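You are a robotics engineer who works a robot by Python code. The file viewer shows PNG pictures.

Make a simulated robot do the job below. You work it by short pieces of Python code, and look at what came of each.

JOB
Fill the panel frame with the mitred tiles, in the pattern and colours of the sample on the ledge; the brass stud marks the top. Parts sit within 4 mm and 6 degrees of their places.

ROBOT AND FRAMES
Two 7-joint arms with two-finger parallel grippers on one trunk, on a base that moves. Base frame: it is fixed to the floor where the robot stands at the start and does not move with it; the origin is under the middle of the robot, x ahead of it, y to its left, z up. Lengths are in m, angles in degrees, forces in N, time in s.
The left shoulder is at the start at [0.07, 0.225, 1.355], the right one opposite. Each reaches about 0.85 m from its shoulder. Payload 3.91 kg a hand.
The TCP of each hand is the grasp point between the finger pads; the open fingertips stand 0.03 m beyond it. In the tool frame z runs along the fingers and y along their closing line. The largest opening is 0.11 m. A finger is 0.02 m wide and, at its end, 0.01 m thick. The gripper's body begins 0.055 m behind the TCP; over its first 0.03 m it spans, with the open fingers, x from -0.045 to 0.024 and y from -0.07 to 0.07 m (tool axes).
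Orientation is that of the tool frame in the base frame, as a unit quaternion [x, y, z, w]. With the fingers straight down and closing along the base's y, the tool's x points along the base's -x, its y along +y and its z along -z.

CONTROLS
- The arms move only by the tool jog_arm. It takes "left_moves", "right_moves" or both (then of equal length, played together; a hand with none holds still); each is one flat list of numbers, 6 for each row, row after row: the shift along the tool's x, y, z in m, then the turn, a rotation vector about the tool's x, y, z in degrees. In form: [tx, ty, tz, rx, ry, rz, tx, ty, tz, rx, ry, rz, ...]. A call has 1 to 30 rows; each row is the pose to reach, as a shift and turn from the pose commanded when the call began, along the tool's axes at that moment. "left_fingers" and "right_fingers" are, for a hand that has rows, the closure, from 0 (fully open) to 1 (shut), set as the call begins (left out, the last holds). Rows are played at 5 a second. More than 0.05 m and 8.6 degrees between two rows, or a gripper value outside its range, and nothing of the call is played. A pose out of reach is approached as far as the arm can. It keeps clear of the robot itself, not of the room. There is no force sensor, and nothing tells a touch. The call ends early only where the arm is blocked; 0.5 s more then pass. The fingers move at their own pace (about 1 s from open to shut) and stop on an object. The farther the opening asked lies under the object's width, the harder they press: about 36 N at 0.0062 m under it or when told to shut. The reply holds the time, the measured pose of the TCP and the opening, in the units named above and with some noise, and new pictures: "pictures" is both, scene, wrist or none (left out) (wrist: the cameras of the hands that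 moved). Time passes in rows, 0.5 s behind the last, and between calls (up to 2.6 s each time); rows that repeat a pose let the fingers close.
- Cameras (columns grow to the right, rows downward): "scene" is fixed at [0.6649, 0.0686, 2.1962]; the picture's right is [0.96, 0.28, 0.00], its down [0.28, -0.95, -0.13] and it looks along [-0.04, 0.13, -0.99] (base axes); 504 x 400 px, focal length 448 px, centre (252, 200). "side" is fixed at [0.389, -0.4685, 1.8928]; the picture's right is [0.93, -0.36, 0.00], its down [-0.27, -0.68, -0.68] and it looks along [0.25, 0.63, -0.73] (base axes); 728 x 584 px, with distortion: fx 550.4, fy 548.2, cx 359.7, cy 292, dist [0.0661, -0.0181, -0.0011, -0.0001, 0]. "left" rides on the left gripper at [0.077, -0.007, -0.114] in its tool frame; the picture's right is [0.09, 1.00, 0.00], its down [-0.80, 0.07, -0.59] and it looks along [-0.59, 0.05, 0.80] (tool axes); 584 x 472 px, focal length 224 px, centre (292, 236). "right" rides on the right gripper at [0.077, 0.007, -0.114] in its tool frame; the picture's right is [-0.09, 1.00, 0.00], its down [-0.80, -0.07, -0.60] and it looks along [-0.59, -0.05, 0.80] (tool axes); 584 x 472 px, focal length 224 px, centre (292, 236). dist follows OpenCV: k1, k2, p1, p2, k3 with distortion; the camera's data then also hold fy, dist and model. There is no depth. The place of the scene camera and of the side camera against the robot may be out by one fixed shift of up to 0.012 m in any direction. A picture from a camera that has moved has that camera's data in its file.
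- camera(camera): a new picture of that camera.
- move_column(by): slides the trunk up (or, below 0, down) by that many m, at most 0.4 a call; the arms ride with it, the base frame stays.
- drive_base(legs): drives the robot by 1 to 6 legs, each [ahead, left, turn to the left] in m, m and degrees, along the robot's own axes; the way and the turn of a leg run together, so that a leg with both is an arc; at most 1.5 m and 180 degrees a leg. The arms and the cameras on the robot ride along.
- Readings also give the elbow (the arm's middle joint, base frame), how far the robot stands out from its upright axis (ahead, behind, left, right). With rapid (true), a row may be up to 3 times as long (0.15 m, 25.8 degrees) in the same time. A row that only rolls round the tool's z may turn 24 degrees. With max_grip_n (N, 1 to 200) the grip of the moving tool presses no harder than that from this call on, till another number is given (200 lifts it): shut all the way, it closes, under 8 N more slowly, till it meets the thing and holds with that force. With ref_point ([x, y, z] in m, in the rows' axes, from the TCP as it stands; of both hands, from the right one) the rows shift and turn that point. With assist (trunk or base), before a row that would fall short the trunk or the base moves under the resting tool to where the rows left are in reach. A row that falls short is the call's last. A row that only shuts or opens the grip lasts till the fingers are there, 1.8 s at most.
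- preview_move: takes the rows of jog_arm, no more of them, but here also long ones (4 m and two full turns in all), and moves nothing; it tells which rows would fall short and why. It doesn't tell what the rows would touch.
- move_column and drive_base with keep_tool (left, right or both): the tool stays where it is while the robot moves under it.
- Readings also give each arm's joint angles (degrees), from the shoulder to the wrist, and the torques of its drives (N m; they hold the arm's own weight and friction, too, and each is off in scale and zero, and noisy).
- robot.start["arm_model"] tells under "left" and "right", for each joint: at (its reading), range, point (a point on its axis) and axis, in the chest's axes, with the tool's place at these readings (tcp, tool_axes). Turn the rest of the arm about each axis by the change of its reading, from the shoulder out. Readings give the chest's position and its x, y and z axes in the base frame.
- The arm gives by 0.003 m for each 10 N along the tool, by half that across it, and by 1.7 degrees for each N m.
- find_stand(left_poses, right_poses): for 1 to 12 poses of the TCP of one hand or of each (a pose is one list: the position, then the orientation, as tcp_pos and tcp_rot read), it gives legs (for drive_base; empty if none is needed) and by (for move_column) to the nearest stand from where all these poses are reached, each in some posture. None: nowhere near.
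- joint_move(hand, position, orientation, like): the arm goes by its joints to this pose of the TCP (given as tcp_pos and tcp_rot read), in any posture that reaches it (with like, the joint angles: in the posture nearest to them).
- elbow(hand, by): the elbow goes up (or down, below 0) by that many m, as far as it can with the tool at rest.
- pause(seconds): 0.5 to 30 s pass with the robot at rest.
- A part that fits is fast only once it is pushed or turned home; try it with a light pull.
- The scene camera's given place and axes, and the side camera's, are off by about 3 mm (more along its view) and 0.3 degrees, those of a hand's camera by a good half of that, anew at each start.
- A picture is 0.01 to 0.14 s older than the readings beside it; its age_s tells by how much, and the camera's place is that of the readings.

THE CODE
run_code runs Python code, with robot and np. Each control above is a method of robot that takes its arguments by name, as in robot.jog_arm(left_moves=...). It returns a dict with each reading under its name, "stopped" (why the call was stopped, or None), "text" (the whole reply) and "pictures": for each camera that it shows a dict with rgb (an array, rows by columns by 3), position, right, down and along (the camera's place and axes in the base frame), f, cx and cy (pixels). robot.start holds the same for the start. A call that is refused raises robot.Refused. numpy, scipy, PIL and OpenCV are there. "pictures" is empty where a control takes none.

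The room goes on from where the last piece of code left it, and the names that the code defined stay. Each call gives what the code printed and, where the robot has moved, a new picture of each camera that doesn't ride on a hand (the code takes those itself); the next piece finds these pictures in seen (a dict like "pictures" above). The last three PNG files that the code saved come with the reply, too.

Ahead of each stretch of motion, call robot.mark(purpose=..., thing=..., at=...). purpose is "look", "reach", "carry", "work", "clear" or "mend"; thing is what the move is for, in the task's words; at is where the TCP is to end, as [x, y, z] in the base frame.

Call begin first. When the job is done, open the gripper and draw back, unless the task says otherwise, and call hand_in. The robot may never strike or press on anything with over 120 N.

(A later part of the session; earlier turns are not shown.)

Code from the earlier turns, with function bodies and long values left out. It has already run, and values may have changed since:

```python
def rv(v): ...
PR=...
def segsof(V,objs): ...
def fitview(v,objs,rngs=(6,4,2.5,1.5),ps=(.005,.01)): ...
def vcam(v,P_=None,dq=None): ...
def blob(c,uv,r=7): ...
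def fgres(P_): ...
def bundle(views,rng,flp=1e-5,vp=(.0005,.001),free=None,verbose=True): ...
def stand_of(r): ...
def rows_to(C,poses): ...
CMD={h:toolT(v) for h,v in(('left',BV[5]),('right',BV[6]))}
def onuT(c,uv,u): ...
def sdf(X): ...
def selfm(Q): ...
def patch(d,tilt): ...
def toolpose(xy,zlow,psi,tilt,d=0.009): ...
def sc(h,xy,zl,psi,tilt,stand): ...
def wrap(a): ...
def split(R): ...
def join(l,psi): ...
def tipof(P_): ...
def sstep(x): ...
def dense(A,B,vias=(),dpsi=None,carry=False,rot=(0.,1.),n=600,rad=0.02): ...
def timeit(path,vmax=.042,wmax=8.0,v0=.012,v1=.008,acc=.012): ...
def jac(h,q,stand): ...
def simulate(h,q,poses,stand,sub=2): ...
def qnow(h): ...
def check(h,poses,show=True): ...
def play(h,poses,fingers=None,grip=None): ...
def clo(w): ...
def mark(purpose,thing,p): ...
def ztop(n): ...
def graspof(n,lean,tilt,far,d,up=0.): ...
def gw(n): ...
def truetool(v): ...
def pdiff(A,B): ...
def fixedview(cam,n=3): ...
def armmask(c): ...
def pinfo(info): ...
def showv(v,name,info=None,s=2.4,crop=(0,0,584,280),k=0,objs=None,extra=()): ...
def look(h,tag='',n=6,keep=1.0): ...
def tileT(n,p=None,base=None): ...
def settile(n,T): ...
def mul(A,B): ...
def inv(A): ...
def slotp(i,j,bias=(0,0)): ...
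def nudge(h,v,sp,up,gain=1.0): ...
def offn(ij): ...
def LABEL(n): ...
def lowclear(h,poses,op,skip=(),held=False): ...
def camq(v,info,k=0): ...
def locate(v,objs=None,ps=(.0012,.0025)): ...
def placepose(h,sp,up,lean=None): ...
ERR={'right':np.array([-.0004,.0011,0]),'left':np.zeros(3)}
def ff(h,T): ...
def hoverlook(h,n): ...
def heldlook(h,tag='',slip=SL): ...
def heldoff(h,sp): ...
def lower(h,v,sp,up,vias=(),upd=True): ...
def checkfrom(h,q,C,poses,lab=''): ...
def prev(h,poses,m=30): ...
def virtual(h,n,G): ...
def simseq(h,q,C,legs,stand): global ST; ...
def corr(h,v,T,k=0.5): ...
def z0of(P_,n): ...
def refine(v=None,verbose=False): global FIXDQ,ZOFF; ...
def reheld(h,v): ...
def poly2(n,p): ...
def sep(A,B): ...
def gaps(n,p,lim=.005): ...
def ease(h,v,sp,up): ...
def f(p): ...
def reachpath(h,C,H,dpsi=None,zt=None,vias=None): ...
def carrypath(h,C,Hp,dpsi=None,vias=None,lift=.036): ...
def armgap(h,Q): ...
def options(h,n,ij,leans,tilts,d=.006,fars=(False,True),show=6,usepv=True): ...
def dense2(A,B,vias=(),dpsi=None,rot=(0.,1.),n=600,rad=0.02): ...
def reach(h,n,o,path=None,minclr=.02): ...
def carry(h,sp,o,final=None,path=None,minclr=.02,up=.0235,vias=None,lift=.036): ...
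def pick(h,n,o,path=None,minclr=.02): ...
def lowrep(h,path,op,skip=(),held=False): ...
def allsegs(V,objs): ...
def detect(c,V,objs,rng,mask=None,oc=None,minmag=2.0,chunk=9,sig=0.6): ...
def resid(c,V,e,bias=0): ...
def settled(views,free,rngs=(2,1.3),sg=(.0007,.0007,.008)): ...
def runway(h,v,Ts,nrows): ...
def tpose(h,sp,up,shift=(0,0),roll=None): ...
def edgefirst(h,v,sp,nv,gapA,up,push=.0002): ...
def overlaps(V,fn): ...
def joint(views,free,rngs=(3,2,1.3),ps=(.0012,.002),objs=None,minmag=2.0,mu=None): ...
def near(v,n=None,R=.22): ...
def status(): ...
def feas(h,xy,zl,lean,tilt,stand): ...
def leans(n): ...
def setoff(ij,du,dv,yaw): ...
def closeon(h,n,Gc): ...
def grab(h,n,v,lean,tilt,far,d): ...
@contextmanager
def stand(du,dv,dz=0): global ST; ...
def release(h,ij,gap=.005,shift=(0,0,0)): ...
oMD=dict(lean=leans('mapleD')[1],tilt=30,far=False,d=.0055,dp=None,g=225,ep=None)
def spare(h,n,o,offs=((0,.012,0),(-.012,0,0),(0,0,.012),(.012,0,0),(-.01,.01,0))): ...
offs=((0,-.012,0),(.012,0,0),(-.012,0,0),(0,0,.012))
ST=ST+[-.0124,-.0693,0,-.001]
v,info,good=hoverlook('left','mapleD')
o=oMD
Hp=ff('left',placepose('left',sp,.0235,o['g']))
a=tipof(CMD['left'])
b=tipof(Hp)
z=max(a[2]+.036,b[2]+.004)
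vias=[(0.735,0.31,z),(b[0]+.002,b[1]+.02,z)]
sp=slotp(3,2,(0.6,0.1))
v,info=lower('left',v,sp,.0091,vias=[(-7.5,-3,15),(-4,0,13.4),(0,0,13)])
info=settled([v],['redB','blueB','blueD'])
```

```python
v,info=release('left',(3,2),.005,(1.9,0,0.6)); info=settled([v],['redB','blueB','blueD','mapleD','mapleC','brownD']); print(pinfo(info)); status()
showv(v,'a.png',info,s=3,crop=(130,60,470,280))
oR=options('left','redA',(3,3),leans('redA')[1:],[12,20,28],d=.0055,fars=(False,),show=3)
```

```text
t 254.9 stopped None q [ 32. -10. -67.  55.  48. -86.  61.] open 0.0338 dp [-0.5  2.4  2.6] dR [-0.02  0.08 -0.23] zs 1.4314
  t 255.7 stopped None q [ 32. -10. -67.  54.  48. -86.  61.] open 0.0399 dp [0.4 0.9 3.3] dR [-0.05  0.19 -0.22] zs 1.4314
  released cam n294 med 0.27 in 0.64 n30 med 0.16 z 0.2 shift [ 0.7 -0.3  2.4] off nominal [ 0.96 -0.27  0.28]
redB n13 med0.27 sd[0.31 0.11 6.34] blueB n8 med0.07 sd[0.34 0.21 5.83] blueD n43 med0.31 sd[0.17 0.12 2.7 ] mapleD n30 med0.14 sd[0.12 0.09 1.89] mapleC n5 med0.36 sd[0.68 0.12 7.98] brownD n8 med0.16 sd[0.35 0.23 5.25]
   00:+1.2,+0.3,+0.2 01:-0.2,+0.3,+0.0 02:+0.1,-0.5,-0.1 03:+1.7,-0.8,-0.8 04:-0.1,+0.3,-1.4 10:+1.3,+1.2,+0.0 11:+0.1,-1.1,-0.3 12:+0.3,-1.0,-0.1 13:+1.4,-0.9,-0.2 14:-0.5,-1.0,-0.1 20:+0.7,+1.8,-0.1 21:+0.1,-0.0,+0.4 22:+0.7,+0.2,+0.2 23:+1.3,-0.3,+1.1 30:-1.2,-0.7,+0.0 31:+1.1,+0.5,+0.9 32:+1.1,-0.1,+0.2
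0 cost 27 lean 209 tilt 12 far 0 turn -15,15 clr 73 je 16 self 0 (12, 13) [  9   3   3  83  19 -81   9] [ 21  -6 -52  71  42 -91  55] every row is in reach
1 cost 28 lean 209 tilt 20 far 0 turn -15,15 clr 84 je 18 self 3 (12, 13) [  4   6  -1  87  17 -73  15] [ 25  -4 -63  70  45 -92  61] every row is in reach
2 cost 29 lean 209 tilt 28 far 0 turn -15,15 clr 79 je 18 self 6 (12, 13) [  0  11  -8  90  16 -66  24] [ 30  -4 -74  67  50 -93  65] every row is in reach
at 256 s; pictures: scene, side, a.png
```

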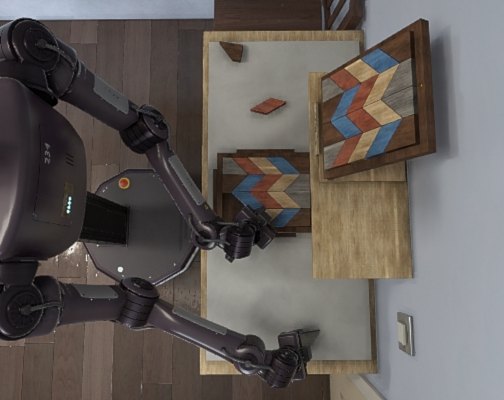

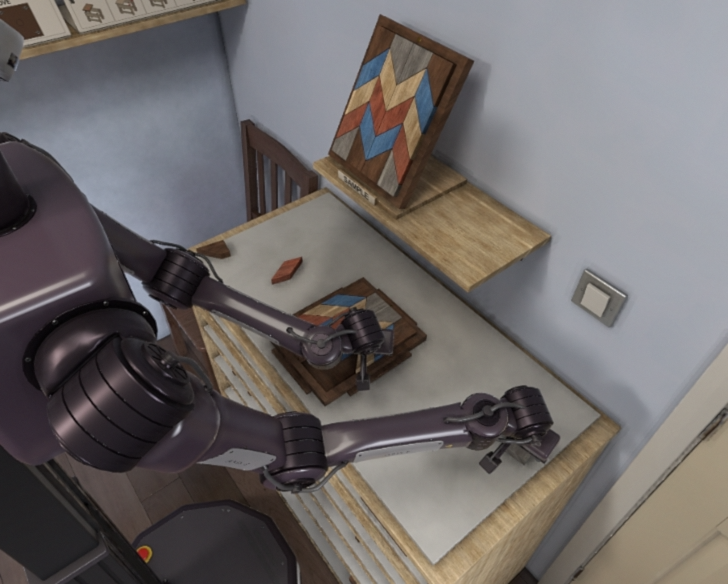

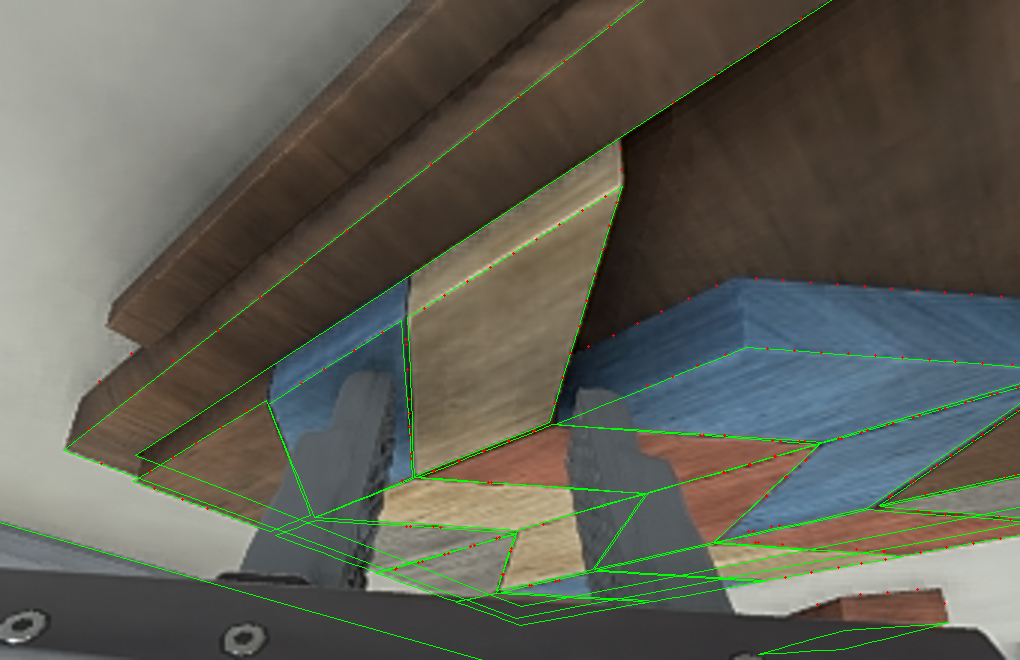

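```python
setoff((3,0),-0.4,-0.4,-0.5); o=oR[1]; v,info=pick('left','redA',o); showv(v,'a.png',info,s=2)
print({k:gaps('redA',slotp(3,3,k),.006) for k in[(0,0),(-5.5,-2.5),(1,0)]})
```

```text
left 12 rows; sim end [  4.   6.  -2.  89.  17. -76.  15.] err 0.0002 clr min 98 end 98 jm 13 self 6 | every row is in reach
  low gap 11.0 mm to redA at 100%
  arm gap 0.099 at grasp 69.2 mm to rim2
  t 259.1 stopped None q [  4.   6.  -2.  90.  19. -76.  14.] open 0.0548 dp [0.9 0.4 4.6] dR [0.25 0.07 0.11] zs 1.431
  hover cam n97 med 0.16 in 0.79 cam n97 med 0.11 in 0.88 redA n41 med 0.13 moved [-0.4  0.4 -1.2] true-cmd (array([0.87, 0.49, 4.56]), array([0.12, 0.05, 0.08]))
  t 260.0 stopped None q [  4.   6.  -1.  87.  17. -73.  14.] open 0.0548 dp [1.  1.6 2.8] dR [ 0.31  0.27 -0.25] zs 1.431
  at cam n85 med 0.13 in 0.80 n43 med 0.23 moved [ 0.2 -0.1  1.1] true-G (array([ 0.55,  1.09, -1.04]), array([ 0.17,  0.17, -0.32]))
  t 261.8 stopped None q [  4.   5.  -1.  87.  17. -73.  14.] open 0.0338 dp [2.5 1.7 3.7] dR [0.4  0.15 0.01] zs 1.431
  closed redA n34 med0.15 sd[0.11 0.08 1.69 0.13 2.63 2.47] in tool [ 7.1  0.1 34.8] depth 5.7
{(0, 0): {'right': 0.99, (2, 2): 2.4, (2, 3): 0.72, (3, 2): 1.77}, (-5.5, -2.5): {'right': -1.51, (2, 3): 3.22, (3, 2): 3.93}, (1, 0): {'right': 0.99, (2, 2): 1.69, (2, 3): 0.72, (3, 2): 1.06}}
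at 262 s; pictures: scene, side, a.png
```

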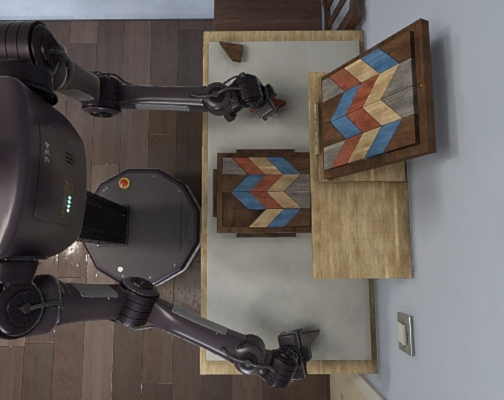

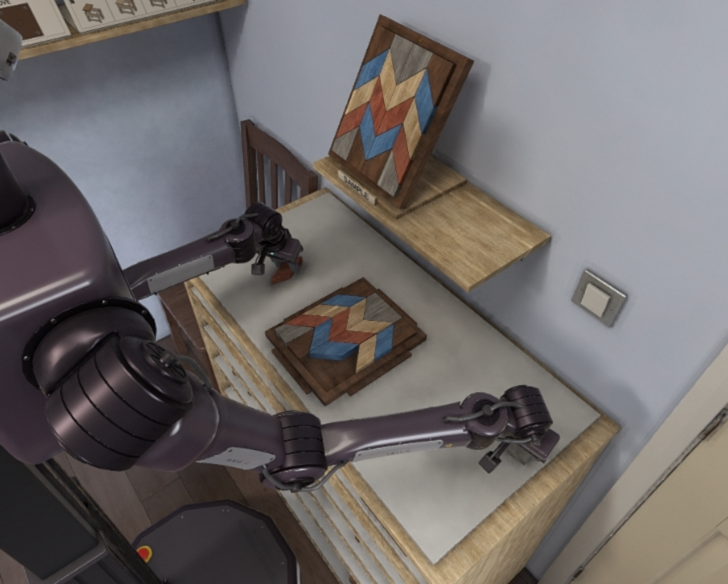

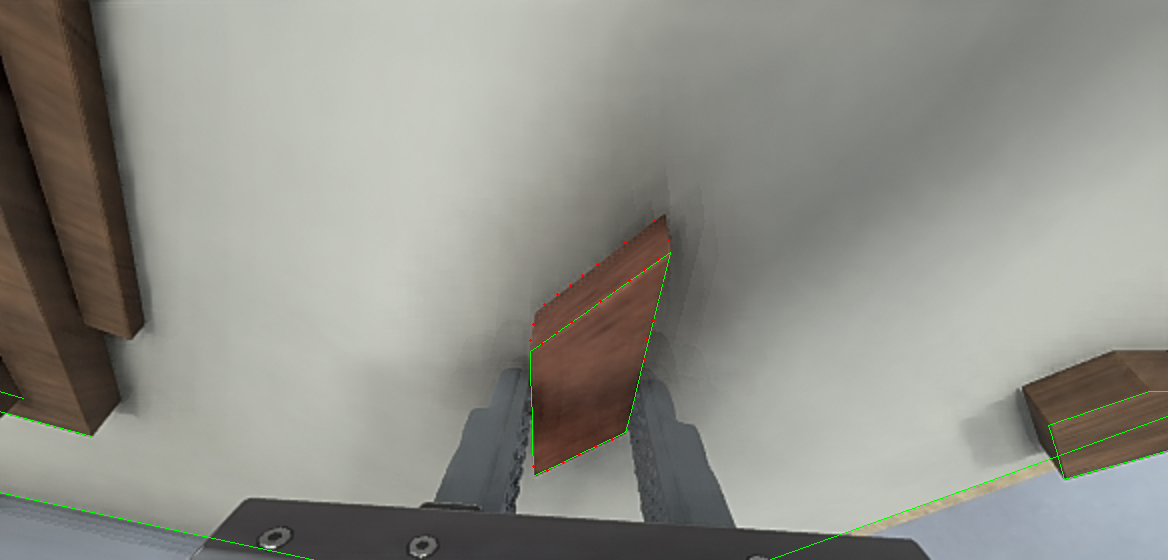

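```python
ERR['left']=np.array([0,.0002,.0033]); sp=slotp(3,3,(-4.2,-2.3)); v,info=carry('left',sp,o,final=slotp(3,3))
info=settled([v],['mapleD','blueD','brownB','blueA']); print(pinfo(info)); status(); reheld('left',v); print(heldoff('left',sp),gaps('redA',PR['redA'],.006))
showv(v,'a.png',info,s=3,crop=(130,60,470,280))
```

```text
left 13 rows; sim end [ 26.  -3. -65.  72.  47. -95.  60.] err 0.0001 clr min 91 end 114 jm 19 self 3 | every row is in reach
  low gap 4.4 mm to mapleD at 100%
  arm gap 0.096 every row is in reach
  t 265.4 stopped None q [ 26.  -2. -65.  74.  47. -95.  60.] open 0.0338 dp [-0.1  3.1  2.2] dR [-0.15  0.19 -0.25] zs 1.4326
  held cam n161 med 0.28 in 0.65 | n34 med 0.14 slip [ -0.1  -0.3  -0.4   0.3 -15.3  -1.4] true-cmd [-0.66  1.56  3.18]
  off [-1.12  0.94 -0.18 23.68 -1.13  0.5 ] {'right': -0.36, (2, 3): 2.1}
mapleD n10 med0.13 sd[0.3  0.18 5.33] blueD n14 med0.18 sd[0.45 0.44 2.26] brownB n11 med0.12 sd[0.59 0.25 7.59] blueA n7 med0.19 sd[0.59 0.51 7.4 ]
   00:+1.2,+0.3,+0.2 01:-0.2,+0.3,+0.0 02:+0.1,-0.5,-0.1 03:+1.7,-0.8,-0.8 04:-0.1,+0.3,-1.4 10:+1.3,+1.2,+0.0 11:+0.1,-1.1,-0.3 12:+0.3,-1.0,-0.1 13:+1.1,+0.0,-0.5 14:-0.8,-0.6,-0.0 20:+0.7,+1.8,-0.1 21:+0.1,-0.0,+0.4 22:+0.7,+0.2,+0.2 23:+1.1,+0.2,+0.8 30:-0.4,-0.4,-0.5 31:+1.1,+0.5,+0.9 32:+1.2,+0.5,+0.4
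[-1.11  0.91 -0.17 24.11 -1.23  0.49] {'right': -0.39, (2, 3): 2.65, (3, 2): 4.04}
at 265 s; pictures: scene, side, a.png
```

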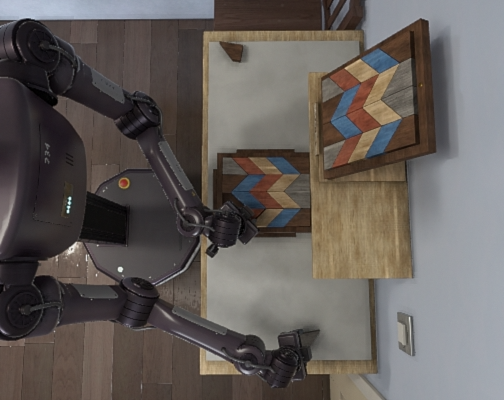

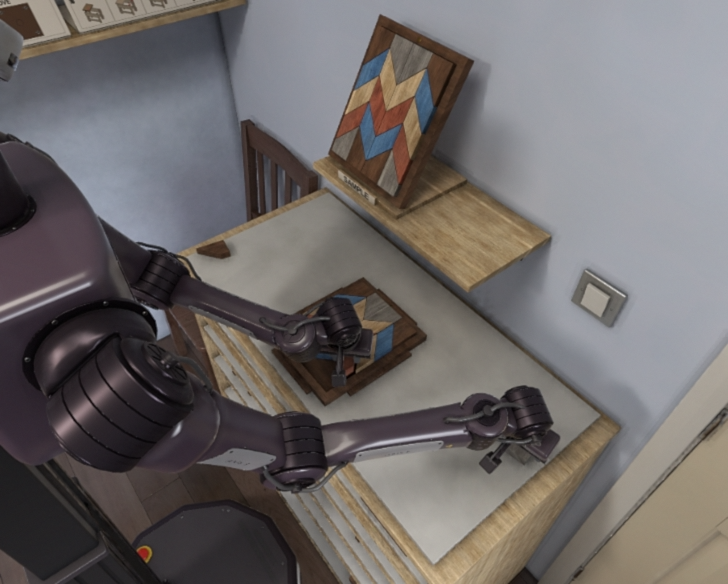

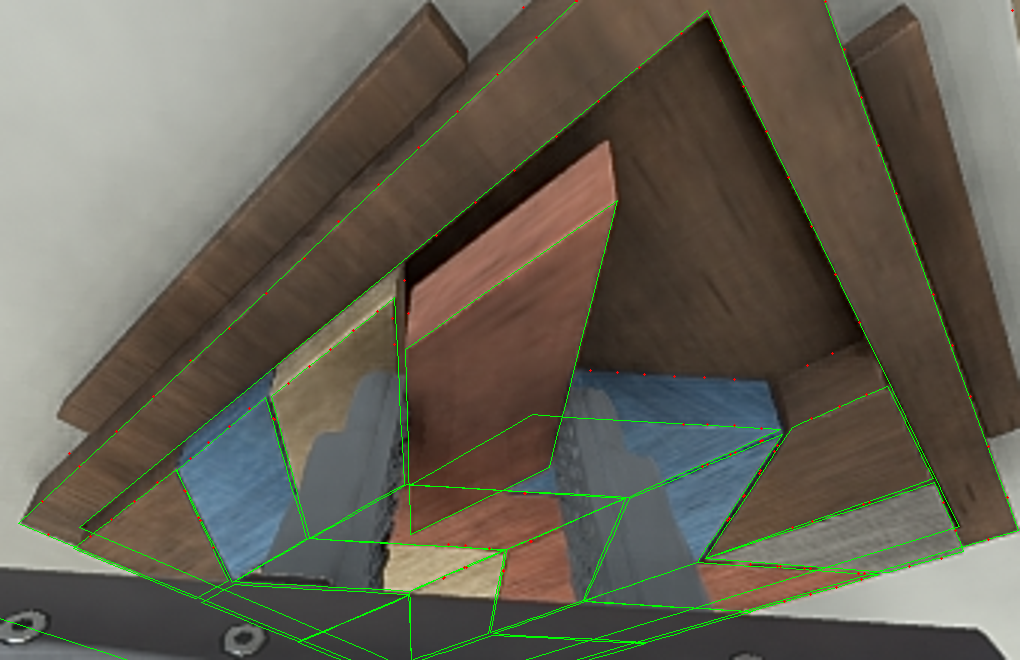

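```python
sp=slotp(3,3,(1.1,0.15)); v,info=lower('left',v,sp,.0087,vias=[(-5.2,-1.9,14.8),(-1,0,13)])
info=settled([v],['mapleD','blueD']); print(pinfo(info)); status(); reheld('left',v); print(heldoff('left',sp),gaps('redA',PR['redA'],.005))
showv(v,'a.png',info,s=3,crop=(130,60,470,280))
```

```text
t 266.8 stopped None q [ 26.  -4. -64.  69.  46. -92.  60.] open 0.0338 dp [-0.1  1.6  4.4] dR [ 0.18  0.11 -0.27] zs 1.4326
  held cam n161 med 0.22 in 0.75 | n34 med 0.06 slip [-0.  -0.1  0.4  0.2 -5.1  0.4] true-cmd [-0.32  0.85  3.57]
  off [ 0.03 -0.02 -0.1   8.91 -0.09 -0.  ]
mapleD n5 med0.09 sd[0.55 0.21 5.57] blueD n18 med0.18 sd[0.4  0.39 2.12]
   00:+1.2,+0.3,+0.2 01:-0.2,+0.3,+0.0 02:+0.1,-0.5,-0.1 03:+1.7,-0.8,-0.8 04:-0.1,+0.3,-1.4 10:+1.3,+1.2,+0.0 11:+0.1,-1.1,-0.3 12:+0.3,-1.0,-0.1 13:+1.1,+0.0,-0.5 14:-0.8,-0.6,-0.0 20:+0.7,+1.8,-0.1 21:+0.1,-0.0,+0.4 22:+0.7,+0.2,+0.2 23:+0.9,+0.4,+0.9 30:-0.4,-0.4,-0.5 31:+1.1,+0.5,+0.9 32:+1.4,+0.5,+0.6
[ 0.03 -0.02 -0.1   8.91 -0.09 -0.01] {'right': 1.12, (2, 2): 1.54, (2, 3): 1.34, (3, 2): 0.63}
at 267 s; pictures: scene, side, a.png
```

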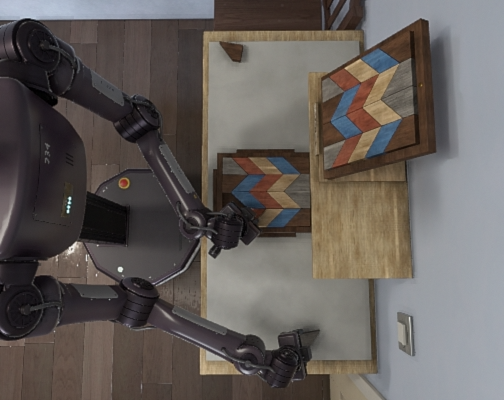

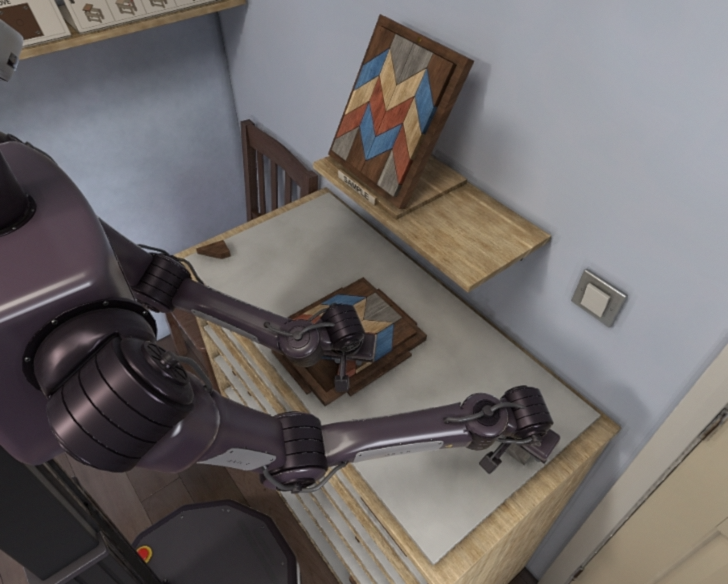

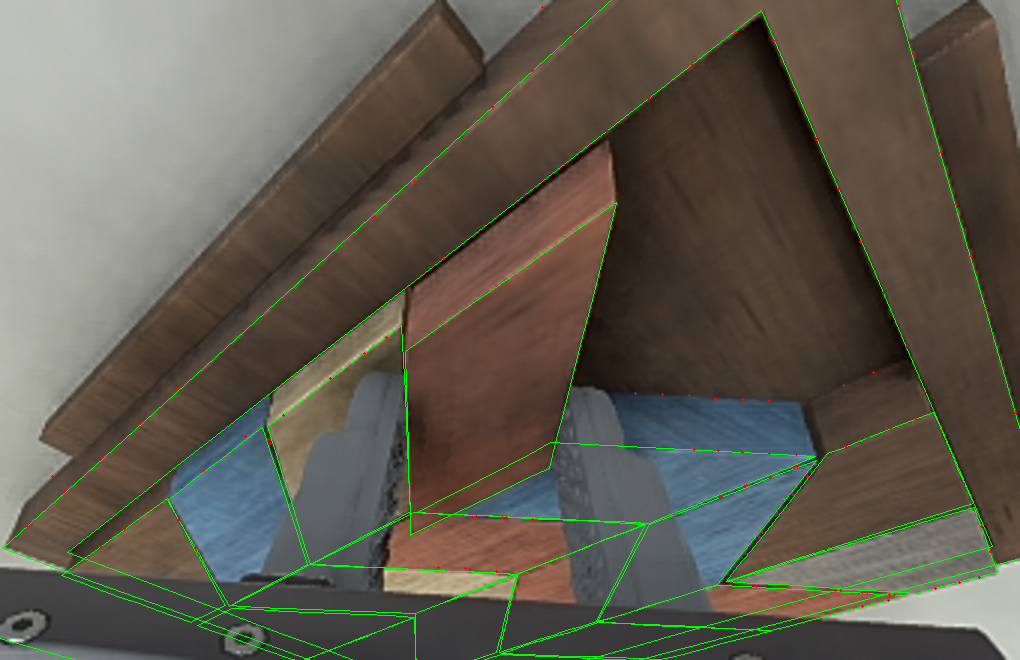

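```python
v,info=release('left',(3,3),.005); info=settled([v],['mapleD','blueD','redA','brownB']); print(pinfo(info)); status()
showv(v,'a.png',info,s=3,crop=(130,60,470,280))
oA=options('left','brownA',(2,4),leans('brownA'),[0,3,6,9],d=.0055,fars=(False,True),show=0)
for i,x in enumerate(oA[:14]): print(i,'lean %d tilt %d far %d turn %d,%d self %d je %d'%(x['lean'],x['tilt'],x['far'],np.degrees(x['dp']),np.degrees(x['ep']),x['sm'],x['je']),x['rows'],np.round(x['q'][0]),np.round(x['q'][1]),prev('left',x['poses'])[:70])
```

```text
t 267.6 stopped None q [ 26.  -4. -64.  69.  46. -92.  60.] open 0.0398 dp [0.  1.3 4.5] dR [ 0.16  0.22 -0.26] zs 1.4326
  released cam n193 med 0.19 in 0.78 n31 med 0.15 z 0.3 shift [-1.6 -0.5 -4.6] off nominal [-0.43 -0.38 -0.36]
mapleD n7 med0.04 sd[0.29 0.26 5.64] blueD n23 med0.13 sd[0.31 0.31 2.18] redA n31 med0.07 sd[0.11 0.1  1.99] brownB n19 med0.09 sd[0.09 0.23 4.21]
   00:+1.2,+0.3,+0.2 01:-0.2,+0.3,+0.0 02:+0.1,-0.5,-0.1 03:+1.7,-0.8,-0.8 04:-0.1,+0.3,-1.4 10:+1.3,+1.2,+0.0 11:+0.1,-1.1,-0.3 12:+0.3,-1.0,-0.1 13:+1.1,+0.0,-0.5 14:-0.6,-0.6,-0.1 20:+0.7,+1.8,-0.1 21:+0.1,-0.0,+0.4 22:+0.7,+0.2,+0.2 23:+0.7,+0.6,+0.9 30:-0.4,-0.4,-0.5 31:+1.1,+0.5,+0.9 32:+1.6,+0.4,+0.4 33:-0.4,-0.3,-0.4
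0 lean 170 tilt 0 far 0 turn -54,-170 self -2 je 12 (16, 26) [ 10.   7.  33.  80.   3. -92. -46.] [   5.   -8.  -17.   88.  -52.  -98. -110.] left hand would fall short: row 8, 9, 10, 11, 12, 13, 14, 15, 16, 17, 
1 lean 350 tilt 0 far 1 turn -54,-170 self -2 je 12 (16, 26) [ 10.   7.  33.  80.   3. -92. -46.] [   5.   -8.  -17.   88.  -52.  -98. -110.] left hand would fall short: row 8, 9, 10, 11, 12, 13, 14, 15, 16, 17, 
2 lean 350 tilt 3 far 1 turn -54,-170 self -5 je 16 (16, 26) [ 11.   9.  30.  78.   4. -94. -45.] [   4.   -4.  -21.   90.  -50.  -95. -108.] left hand would fall short: row 8, 9, 10, 11, 12, 13, 14, 15, 16, 17, 
3 lean 170 tilt 3 far 0 turn -54,-170 self -1 je 9 (16, 26) [ 10.   5.  37.  82.   1. -90. -47.] [   6.  -11.  -13.   85.  -55. -101. -111.] every row is in reach
4 lean 350 tilt 6 far 1 turn -54,-170 self -7 je 16 (16, 26) [ 11.  11.  27.  76.   6. -96. -44.] [   4.   -0.  -25.   93.  -49.  -92. -106.] left hand would fall short: row 7, 8, 9, 10, 11, 12, 13, 14, 15, 16, 1
5 lean 350 tilt 9 far 1 turn -54,-170 self -9 je 15 (16, 26) [ 13.  13.  24.  73.   7. -97. -43.] [   5.    4.  -29.   95.  -47.  -89. -103.] left hand would fall short: row 7, 8, 9, 10, 11, 12, 13, 14, 15, 16, 1
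6 lean 170 tilt 6 far 0 turn -54,-170 self 0 je 6 (16, 26) [ 10.   2.  40.  83.  -2. -88. -47.] [   7.  -14.   -9.   82.  -57. -104. -111.] every row is in reach
7 lean 170 tilt 6 far 1 turn 125,-170 self -12 je 11 (21, 26) [ 21.   2.  36.  74.  66. -83.  70.] [   7.   -3.  -34.   88.   23. -101.   11.] every row is in reach
8 lean 170 tilt 9 far 0 turn -54,-170 self 0 je 2 (16, 26) [ 10.  -0.  44.  85.  -5. -87. -48.] [   9.  -17.   -5.   79.  -60. -107. -110.] left hand would fall short: row 25 (row 25: joint 6, 7 at its end (1 i
9 lean 170 tilt 3 far 1 turn 125,-170 self -10 je 9 (21, 26) [ 21.   5.  31.  70.  70. -85.  70.] [  6.  -2. -37.  89.  28. -99.   9.] every row is in reach
10 lean 170 tilt 9 far 0 turn -54,189 self -2 je 3 (16, 28) [ 10.  -0.  44.  85.  -5. -87. -48.] [  16.   -3.  -44.   79.   62. -108.  162.] every row is in reach
11 lean 170 tilt 9 far 1 turn 125,-170 self -14 je 9 (21, 26) [ 21.  -1.  40.  77.  62. -82.  70.] [   8.   -5.  -30.   86.   17. -103.   14.] every row is in reach
12 lean 170 tilt 6 far 0 turn -54,189 self -4 je 3 (16, 28) [ 10.   2.  40.  83.  -2. -88. -47.] [  17.   -2.  -49.   78.   73. -107.  155.] every row is in reach
13 lean 170 tilt 0 far 1 turn 125,-170 self -9 je 7 (21, 26) [ 21.   8.  26.  67.  73. -87.  71.] [  6.  -0. -39.  91.  32. -97.   8.] every row is in reach
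at 268 s; pictures: scene, side, a.png
```

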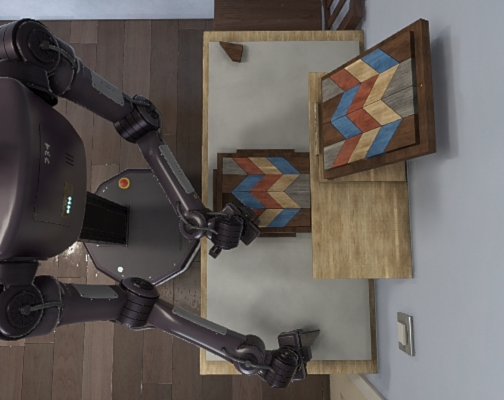

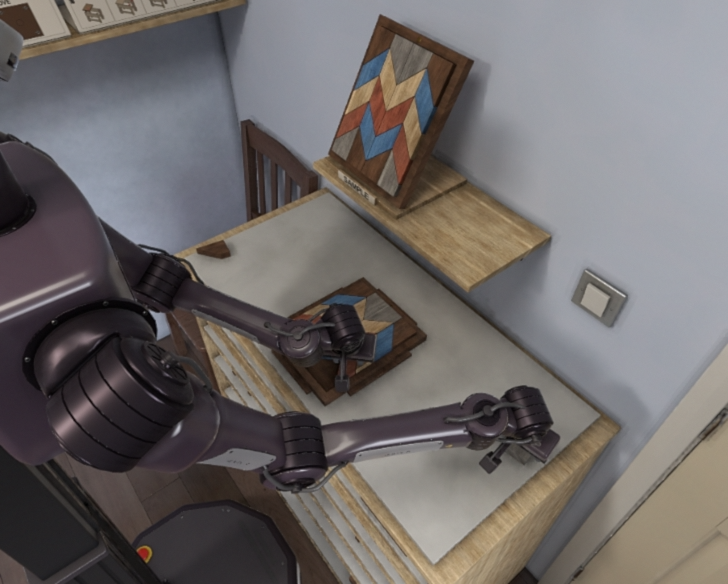

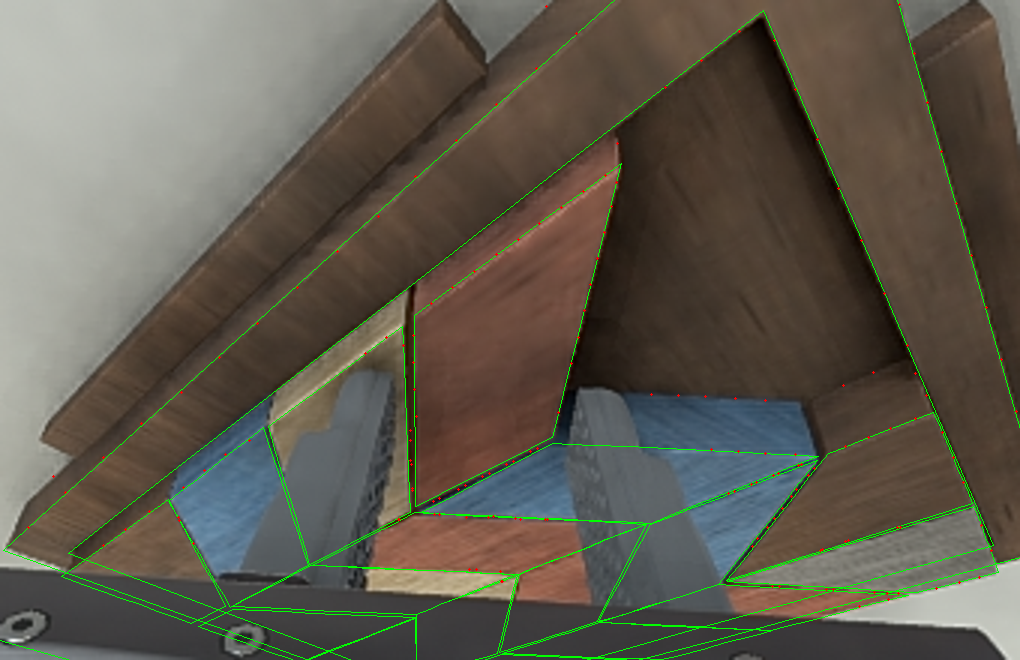

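```python
oB_=[x for x in options('left','brownA',(2,4),leans('brownA')[:1],[4,5,6],d=.0055,fars=(False,),show=0) if x['ep']<0]
for x in oB_: print(x['tilt'],prev('left',x['poses'])[:60],'|',prev('left',x['poses'][:17])[:60],spare('left','brownA',x,offs))
o=[x for x in oB_ if x['tilt']==5][0]
if all(s=='ok' for s in spare('left','brownA',o,offs)):
    ERR['left']=np.array([.0005,.0006,.0035]); v,info=reach('left','brownA',o); showv(v,'a.png',info,s=2)
```

```text
4 every row is in reach | every row is in reach ['ok', 'ok', 'ok', 'ok']
5 every row is in reach | every row is in reach ['ok', 'ok', 'ok', 'ok']
6 every row is in reach | every row is in reach ['ok', 'ok', 'ok', 'ok']
left 16 rows; sim end [ 10.   3.  39.  85.  -2. -91. -47.] err 0.0001 clr min 101 end 101 jm 18 self 0 | every row is in reach
  low gap 11.0 mm to brownA at 100%
  arm gap 0.098 at grasp 175.8 mm to rim3
  t 271.9 stopped None q [ 10.   3.  39.  85.  -2. -92. -46.] open 0.065 dp [1.6 1.4 4.2] dR [0.04 0.05 0.25] zs 1.4326
  hover cam n90 med 0.13 in 0.76 cam n94 med 0.16 in 0.71 brownA n46 med 0.19 moved [-0.2 -1.6  3.8] true-cmd (array([1.03, 0.46, 4.48]), array([0.15, 0.11, 0.09]))
at 272 s; pictures: scene, side, a.png
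```

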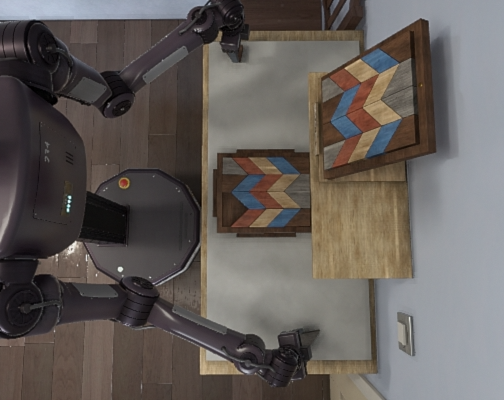

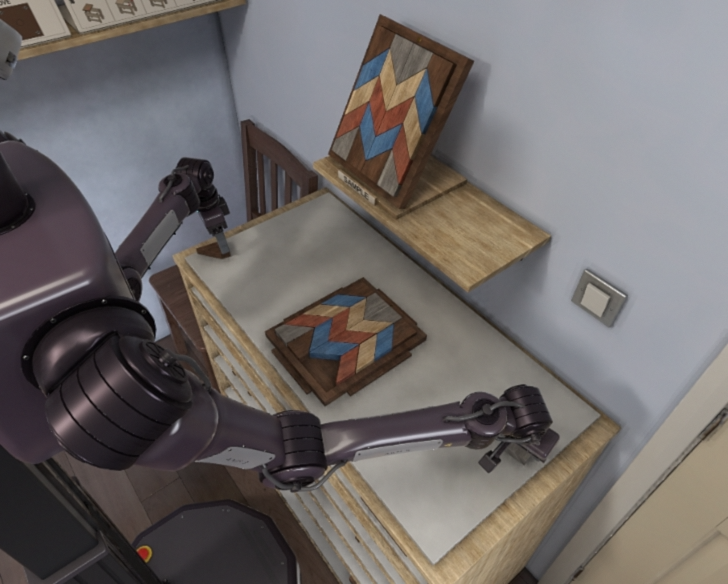

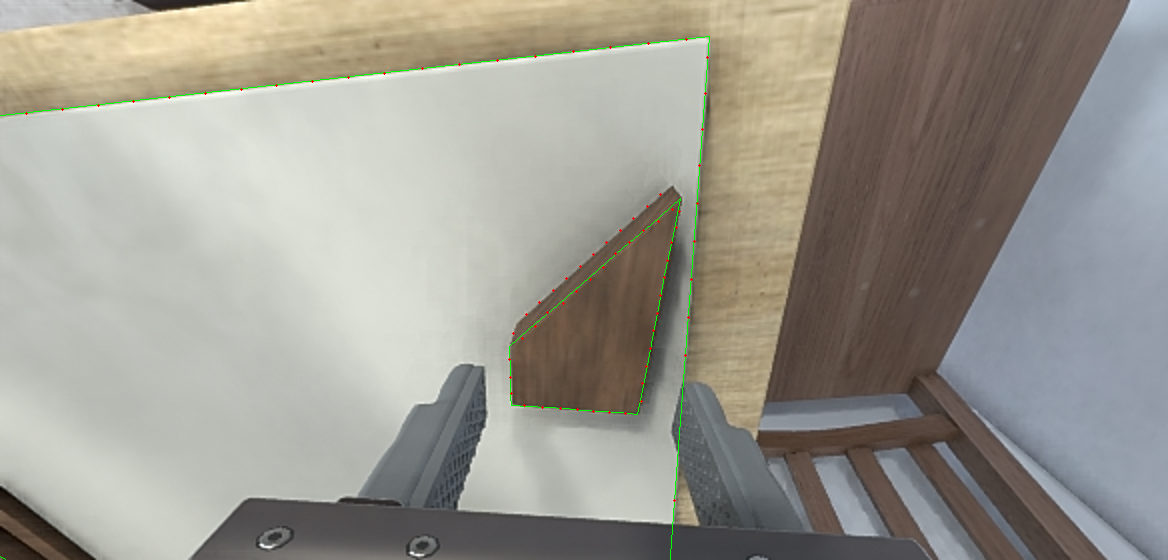

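```python
v,info=grab('left','brownA',v,o['lean'],o['tilt'],o['far'],o['d']); showv(v,'a.png',info,s=2)
print({k:gaps('brownA',slotp(2,4,k),.006) for k in[(0,0),(-4.5,-1.7),(0.3,0)]})
sp=slotp(2,4,(-4.5,-1.7)); Hp=placepose('left',sp,.0235,o['g']); path=carrypath('left',CMD['left'],ff('left',Hp),o['ep']); poses=timeit(path); Q,c,ok=check('left',poses); print(np.round(Q[::3]))
```

```text
t 272.9 stopped None q [ 10.   3.  39.  83.  -2. -89. -46.] open 0.065 dp [0.1 1.1 3.7] dR [0.19 0.16 0.12] zs 1.4326
  at cam n89 med 0.12 in 0.73 n49 med 0.18 moved [ 0.1  0.  -1.4] true-G (array([ 0.13, -0.39, -0.21]), array([ 0.16,  0.08, -0.11]))
  t 274.7 stopped None q [ 10.   3.  39.  83.  -2. -89. -46.] open 0.0485 dp [0.2 0.5 4.1] dR [0.17 0.05 0.12] zs 1.4327
  closed brownA n43 med0.18 sd[0.07 0.08 1.69 0.11 2.72 2.73] in tool [ 0.3  0.1 34. ] depth 6.2
{(0, 0): {'bot': 1.25, (1, 3): 2.68, (2, 3): 1.12, (1, 4): 0.46, (3, 3): 1.78}, (-4.5, -1.7): {'bot': -3.25, (2, 3): 5.51, (1, 4): 2.17, (3, 3): 3.74}, (0.3, 0): {'bot': 1.55, (1, 3): 2.47, (2, 3): 0.91, (1, 4): 0.46, (3, 3): 1.57}}
left 26 rows; sim end [   5.  -16.   -9.   86.  -58. -106. -111.] err 0.0002 clr min 95 end 117 jm 6 self 3 | every row is in reach
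[[   9.    3.   39.   85.   -2.  -90.  -46.]
 [   6.   -3.   35.   95.   -8.  -96.  -52.]
 [   2.   -7.   31.  100.  -17.  -97.  -62.]
 [   1.  -10.   27.  102.  -26.  -99.  -73.]
 [  -0.  -12.   22.  102.  -34. -101.  -84.]
 [  -0.  -13.   16.  101.  -42. -103.  -93.]
 [   0.  -14.    9.   98.  -49. -106. -102.]
 [   2.  -16.    1.   93.  -56. -107. -110.]
 [   5.  -16.   -7.   87.  -58. -107. -112.]]
at 275 s; pictures: scene, side, a.png
```

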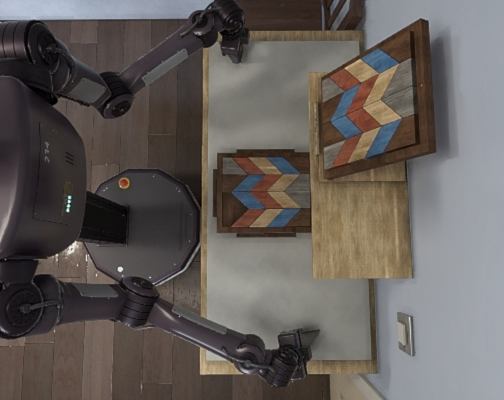

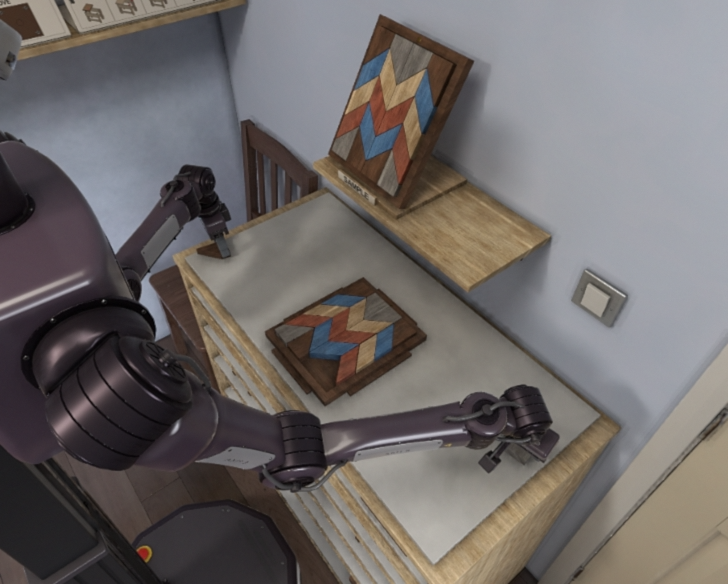

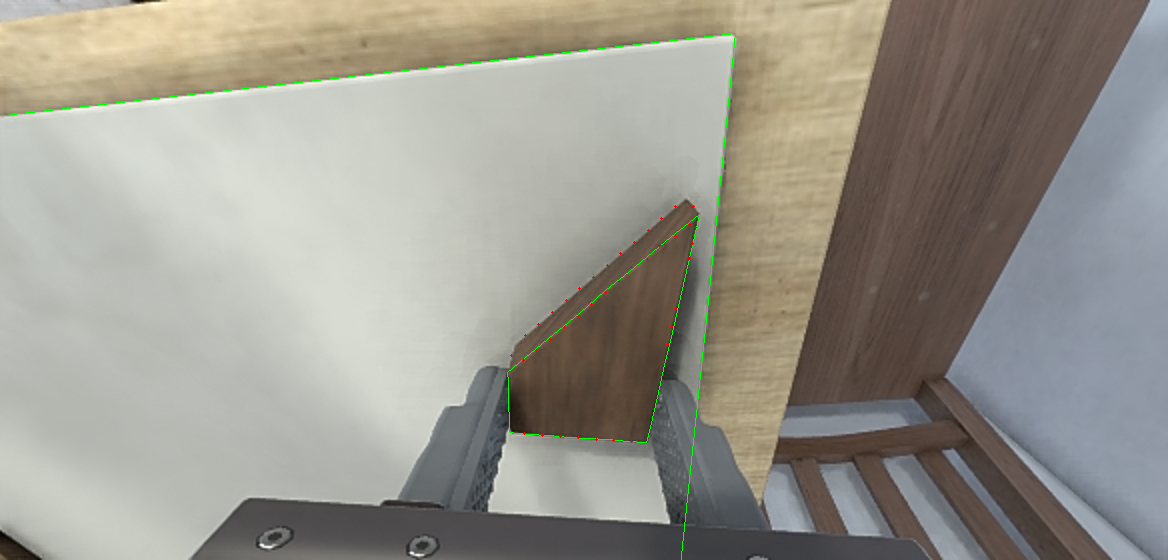

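```python
sp=slotp(2,4,(-4.2,-1.9)); v,info=carry('left',sp,o,final=slotp(2,4))
info=settled([v],['blueD','redA','brownB','blueA','redB','redC','mapleD']); print(pinfo(info)); status(); reheld('left',v); print(heldoff('left',sp),gaps('brownA',PR['brownA'],.006))
showv(v,'a.png',info,s=2.4,crop=(80,0,504,280))
```

```text
left 26 rows; sim end [   5.  -16.   -9.   86.  -58. -106. -111.] err 0.0002 clr min 95 end 117 jm 6 self 3 | every row is in reach
  low gap 4.4 mm to redA at 100%
  arm gap 0.192 every row is in reach
  t 280.9 stopped None q [   3.   -9.  -20.   91.  -22. -103. -136.] open 0.0485 dp [-0.2  1.2  3.1] dR [-0.06  0.53  0.02] zs 1.4311
  held cam n302 med 0.23 in 0.70 | n41 med 0.15 slip [ 0.   0.1 -2.  -0.2  1.4 -6. ] true-cmd [0.53 1.07 3.83]
  off [-0.52  0.46  0.11 23.68 -0.12  0.6 ] {'bot': -3.52, (1, 4): 1.89}
blueD n39 med0.11 sd[0.11 0.09 1.88] redA n29 med0.09 sd[0.1  0.07 1.49] brownB n32 med0.12 sd[0.22 0.13 3.41] blueA n39 med0.07 sd[0.17 0.13 2.85] redB n17 med0.08 sd[0.4  0.4  5.67] redC n16 med0.07 sd[0.38 0.38 3.96] mapleD n20 med0.04 sd[0.11 0.12 2.67]
   00:+1.2,+0.3,+0.2 01:-0.2,+0.3,+0.0 02:+0.1,-0.5,-0.1 03:+1.7,-0.8,-0.8 04:-0.1,+0.3,-1.4 10:+1.3,+1.2,+0.0 11:+0.1,-1.1,-0.3 12:+0.7,+0.2,-0.3 13:+1.1,-0.2,-0.6 14:-0.7,-0.7,-0.2 20:+0.7,+1.8,-0.1 21:+0.1,-0.0,+0.4 22:-0.2,+0.9,+0.4 23:+0.8,+0.1,+1.1 30:-0.4,-0.4,-0.5 31:+1.1,+0.5,+0.9 32:+0.5,-0.1,+0.4 33:-0.8,-0.1,-0.3
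[-0.9   0.46  0.   23.41 -0.04  0.44] {'bot': -3.85, (2, 3): 5.29, (1, 4): 1.73, (3, 3): 3.93}
at 281 s; pictures: scene, side, a.png
```

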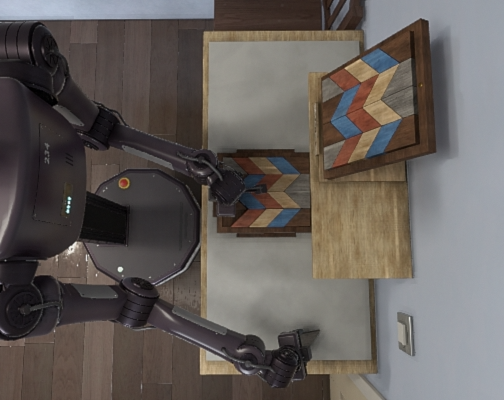

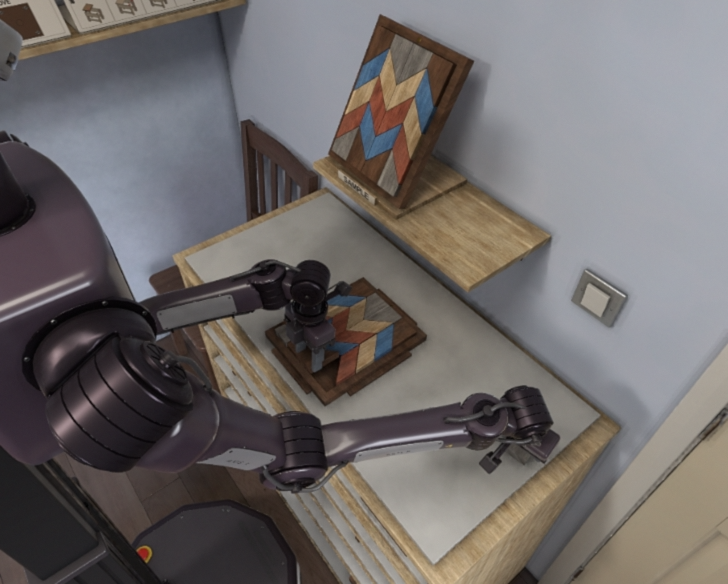

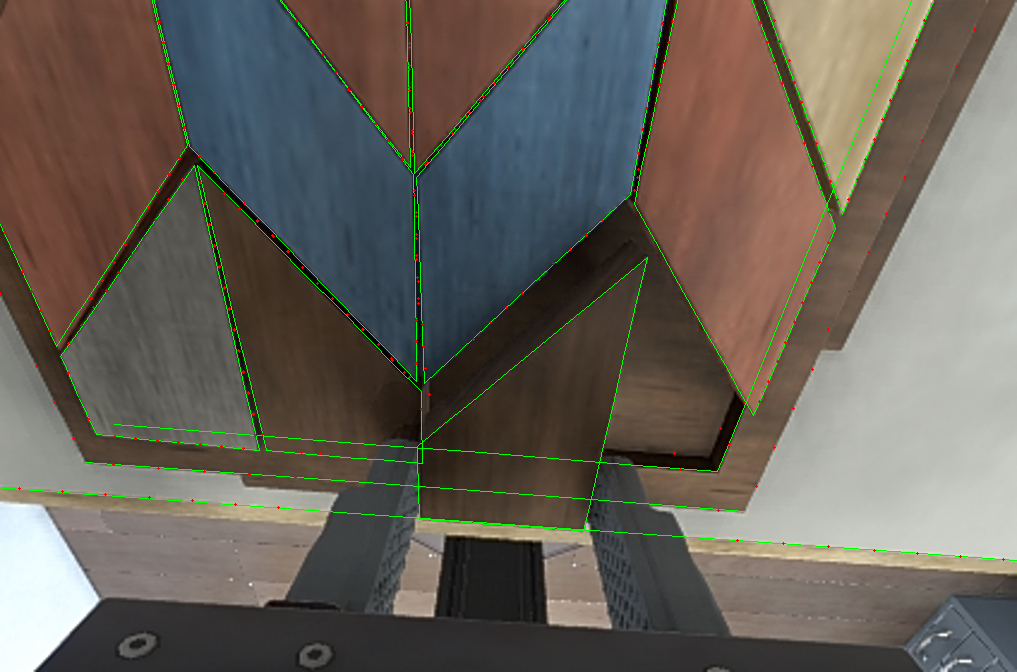

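```python
sp=slotp(2,4,(0.4,0.2)); v,info=lower('left',v,sp,.0089,vias=[(-4.2,-2.2,14.8),(0,-0.3,13)])
info=settled([v],['blueD','redA','brownB']); print(pinfo(info)); status(); reheld('left',v); print(heldoff('left',sp),gaps('brownA',PR['brownA'],.005))
showv(v,'a.png',info,s=2.4,crop=(80,0,504,280))
```

```text
t 282.2 stopped None q [   4.   -8.  -20.   89.  -22. -101. -136.] open 0.0485 dp [-0.4  0.3  4.7] dR [0.05 0.37 0.13] zs 1.4311
  held cam n334 med 0.17 in 0.84 | n31 med 0.16 slip [ 0.1 -0.   0.7  0.   1.6  0.7] true-cmd [-0.39  0.76  3.55]
  off [-0.62 -0.04  0.04  8.89  0.14  0.08]
blueD n44 med0.18 sd[0.08 0.05 1.37] redA n33 med0.08 sd[0.07 0.04 1.2 ] brownB n29 med0.12 sd[0.19 0.18 3.62]
   00:+1.2,+0.3,+0.2 01:-0.2,+0.3,+0.0 02:+0.1,-0.5,-0.1 03:+1.7,-0.8,-0.8 04:-0.1,+0.3,-1.4 10:+1.3,+1.2,+0.0 11:+0.1,-1.1,-0.3 12:+0.7,+0.2,-0.3 13:+1.1,-0.2,-0.6 14:-0.9,-0.1,-0.5 20:+0.7,+1.8,-0.1 21:+0.1,-0.0,+0.4 22:-0.2,+0.9,+0.4 23:+1.0,+0.2,+1.0 30:-0.4,-0.4,-0.5 31:+1.1,+0.5,+0.9 32:+0.5,-0.1,+0.4 33:-0.9,-0.2,-0.3
[-0.63  0.    0.03  8.92  0.12  0.07] {'bot': 1.0, (1, 3): 2.58, (2, 3): 0.99, (1, 4): 0.65, (3, 3): 1.66}
at 282 s; pictures: scene, side, a.png
```

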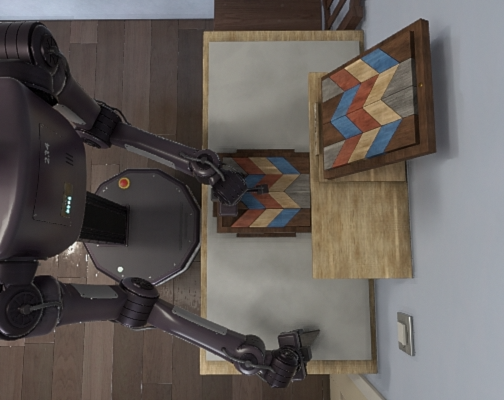

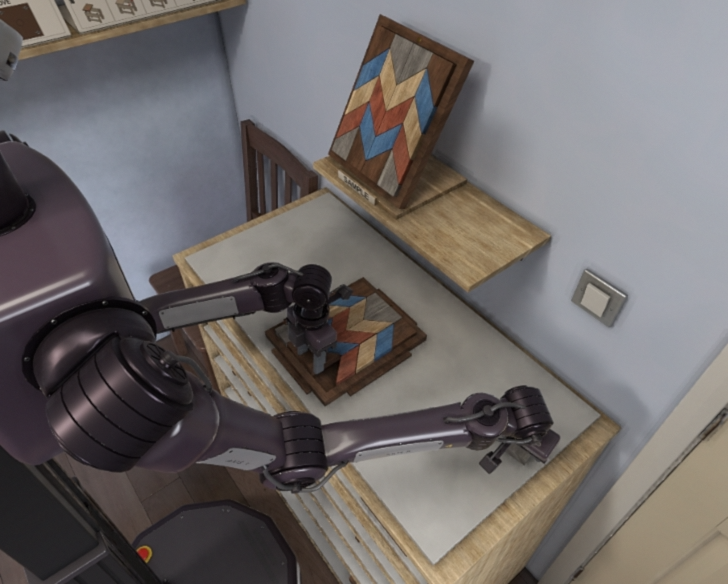

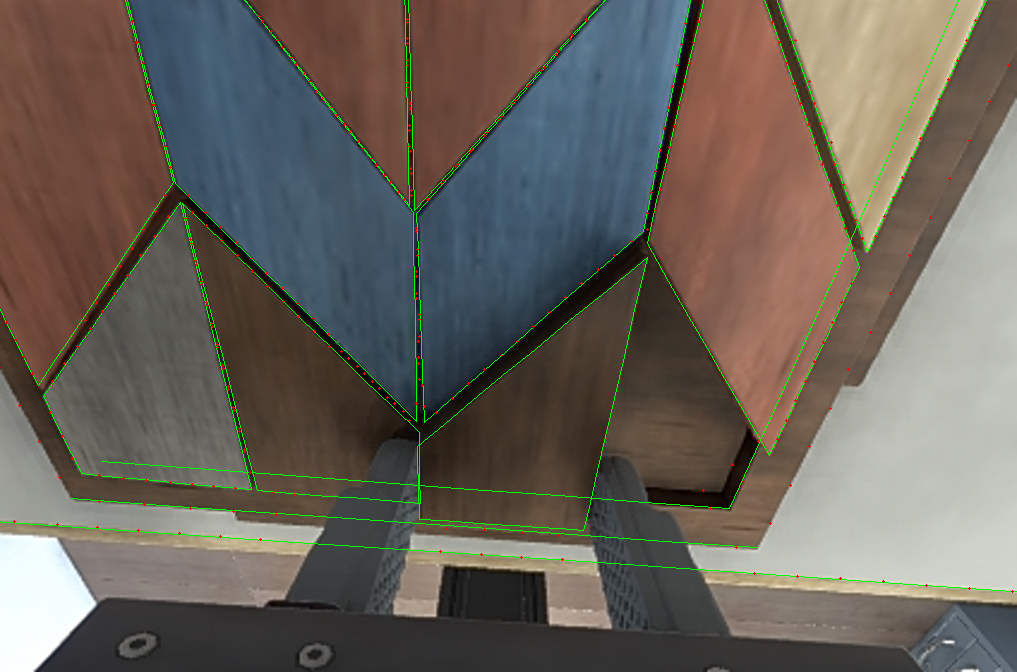

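```python
v,info=release('left',(2,4),.005); info=settled([v],['blueD','redA','brownB','brownA','greyD','redD','blueA']); print(pinfo(info)); status()
showv(v,'a.png',info,s=2.4,crop=(80,0,504,280)); vA=v
print({k:gaps('greyC',slotp(3,4,k),.006) for k in[(0,0),(-5.5,-2.2),(0.4,0.2)]})
```

```text
t 283.4 stopped None q [   4.   -8.  -21.   89.  -22. -100. -136.] open 0.0597 dp [-1.3  1.7  3.3] dR [ 0.12  0.12 -0.  ] zs 1.4311
  released cam n383 med 0.14 in 0.86 n35 med 0.09 z -0.1 shift [-0.3 -0.4  1.7] off nominal [-0.5  -0.18  0.13]
blueD n44 med0.08 sd[0.09 0.06 1.61] redA n33 med0.11 sd[0.07 0.04 1.18] brownB n32 med0.08 sd[0.1  0.15 2.28] brownA n35 med0.10 sd[0.1  0.09 2.  ] greyD n33 med0.08 sd[0.08 0.09 1.85] redD n30 med0.08 sd[0.1  0.07 2.08] blueA n44 med0.10 sd[0.13 0.11 1.5 ]
   00:+1.2,+0.3,+0.2 01:-0.2,+0.3,+0.0 02:+0.1,-0.5,-0.1 03:+1.2,-0.9,-0.5 04:-0.1,+0.4,-1.2 10:+1.3,+1.2,+0.0 11:+0.1,-1.1,-0.3 12:+0.7,+0.2,-0.3 13:+1.1,-0.3,-0.5 14:-1.1,-0.3,-0.5 20:+0.7,+1.8,-0.1 21:+0.1,-0.0,+0.4 22:-0.2,+0.9,+0.4 23:+0.9,+0.1,+1.1 24:-0.5,-0.2,+0.1 30:-0.4,-0.4,-0.5 31:+1.1,+0.5,+0.9 32:+0.5,-0.1,+0.4 33:-0.9,-0.2,-0.4
{(0, 0): {'bot': 1.25, 'right': 0.99, (2, 3): 2.71, (3, 3): 0.19, (2, 4): 0.81}, (-5.5, -2.2): {'bot': -4.25, 'right': -1.21, (3, 3): 2.53, (2, 4): 3.01}, (0.4, 0.2): {'bot': 1.65, 'right': 1.19, (2, 3): 2.28, (3, 3): 0.05, (2, 4): 0.61}}
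at 283 s; pictures: scene, side, a.png
```

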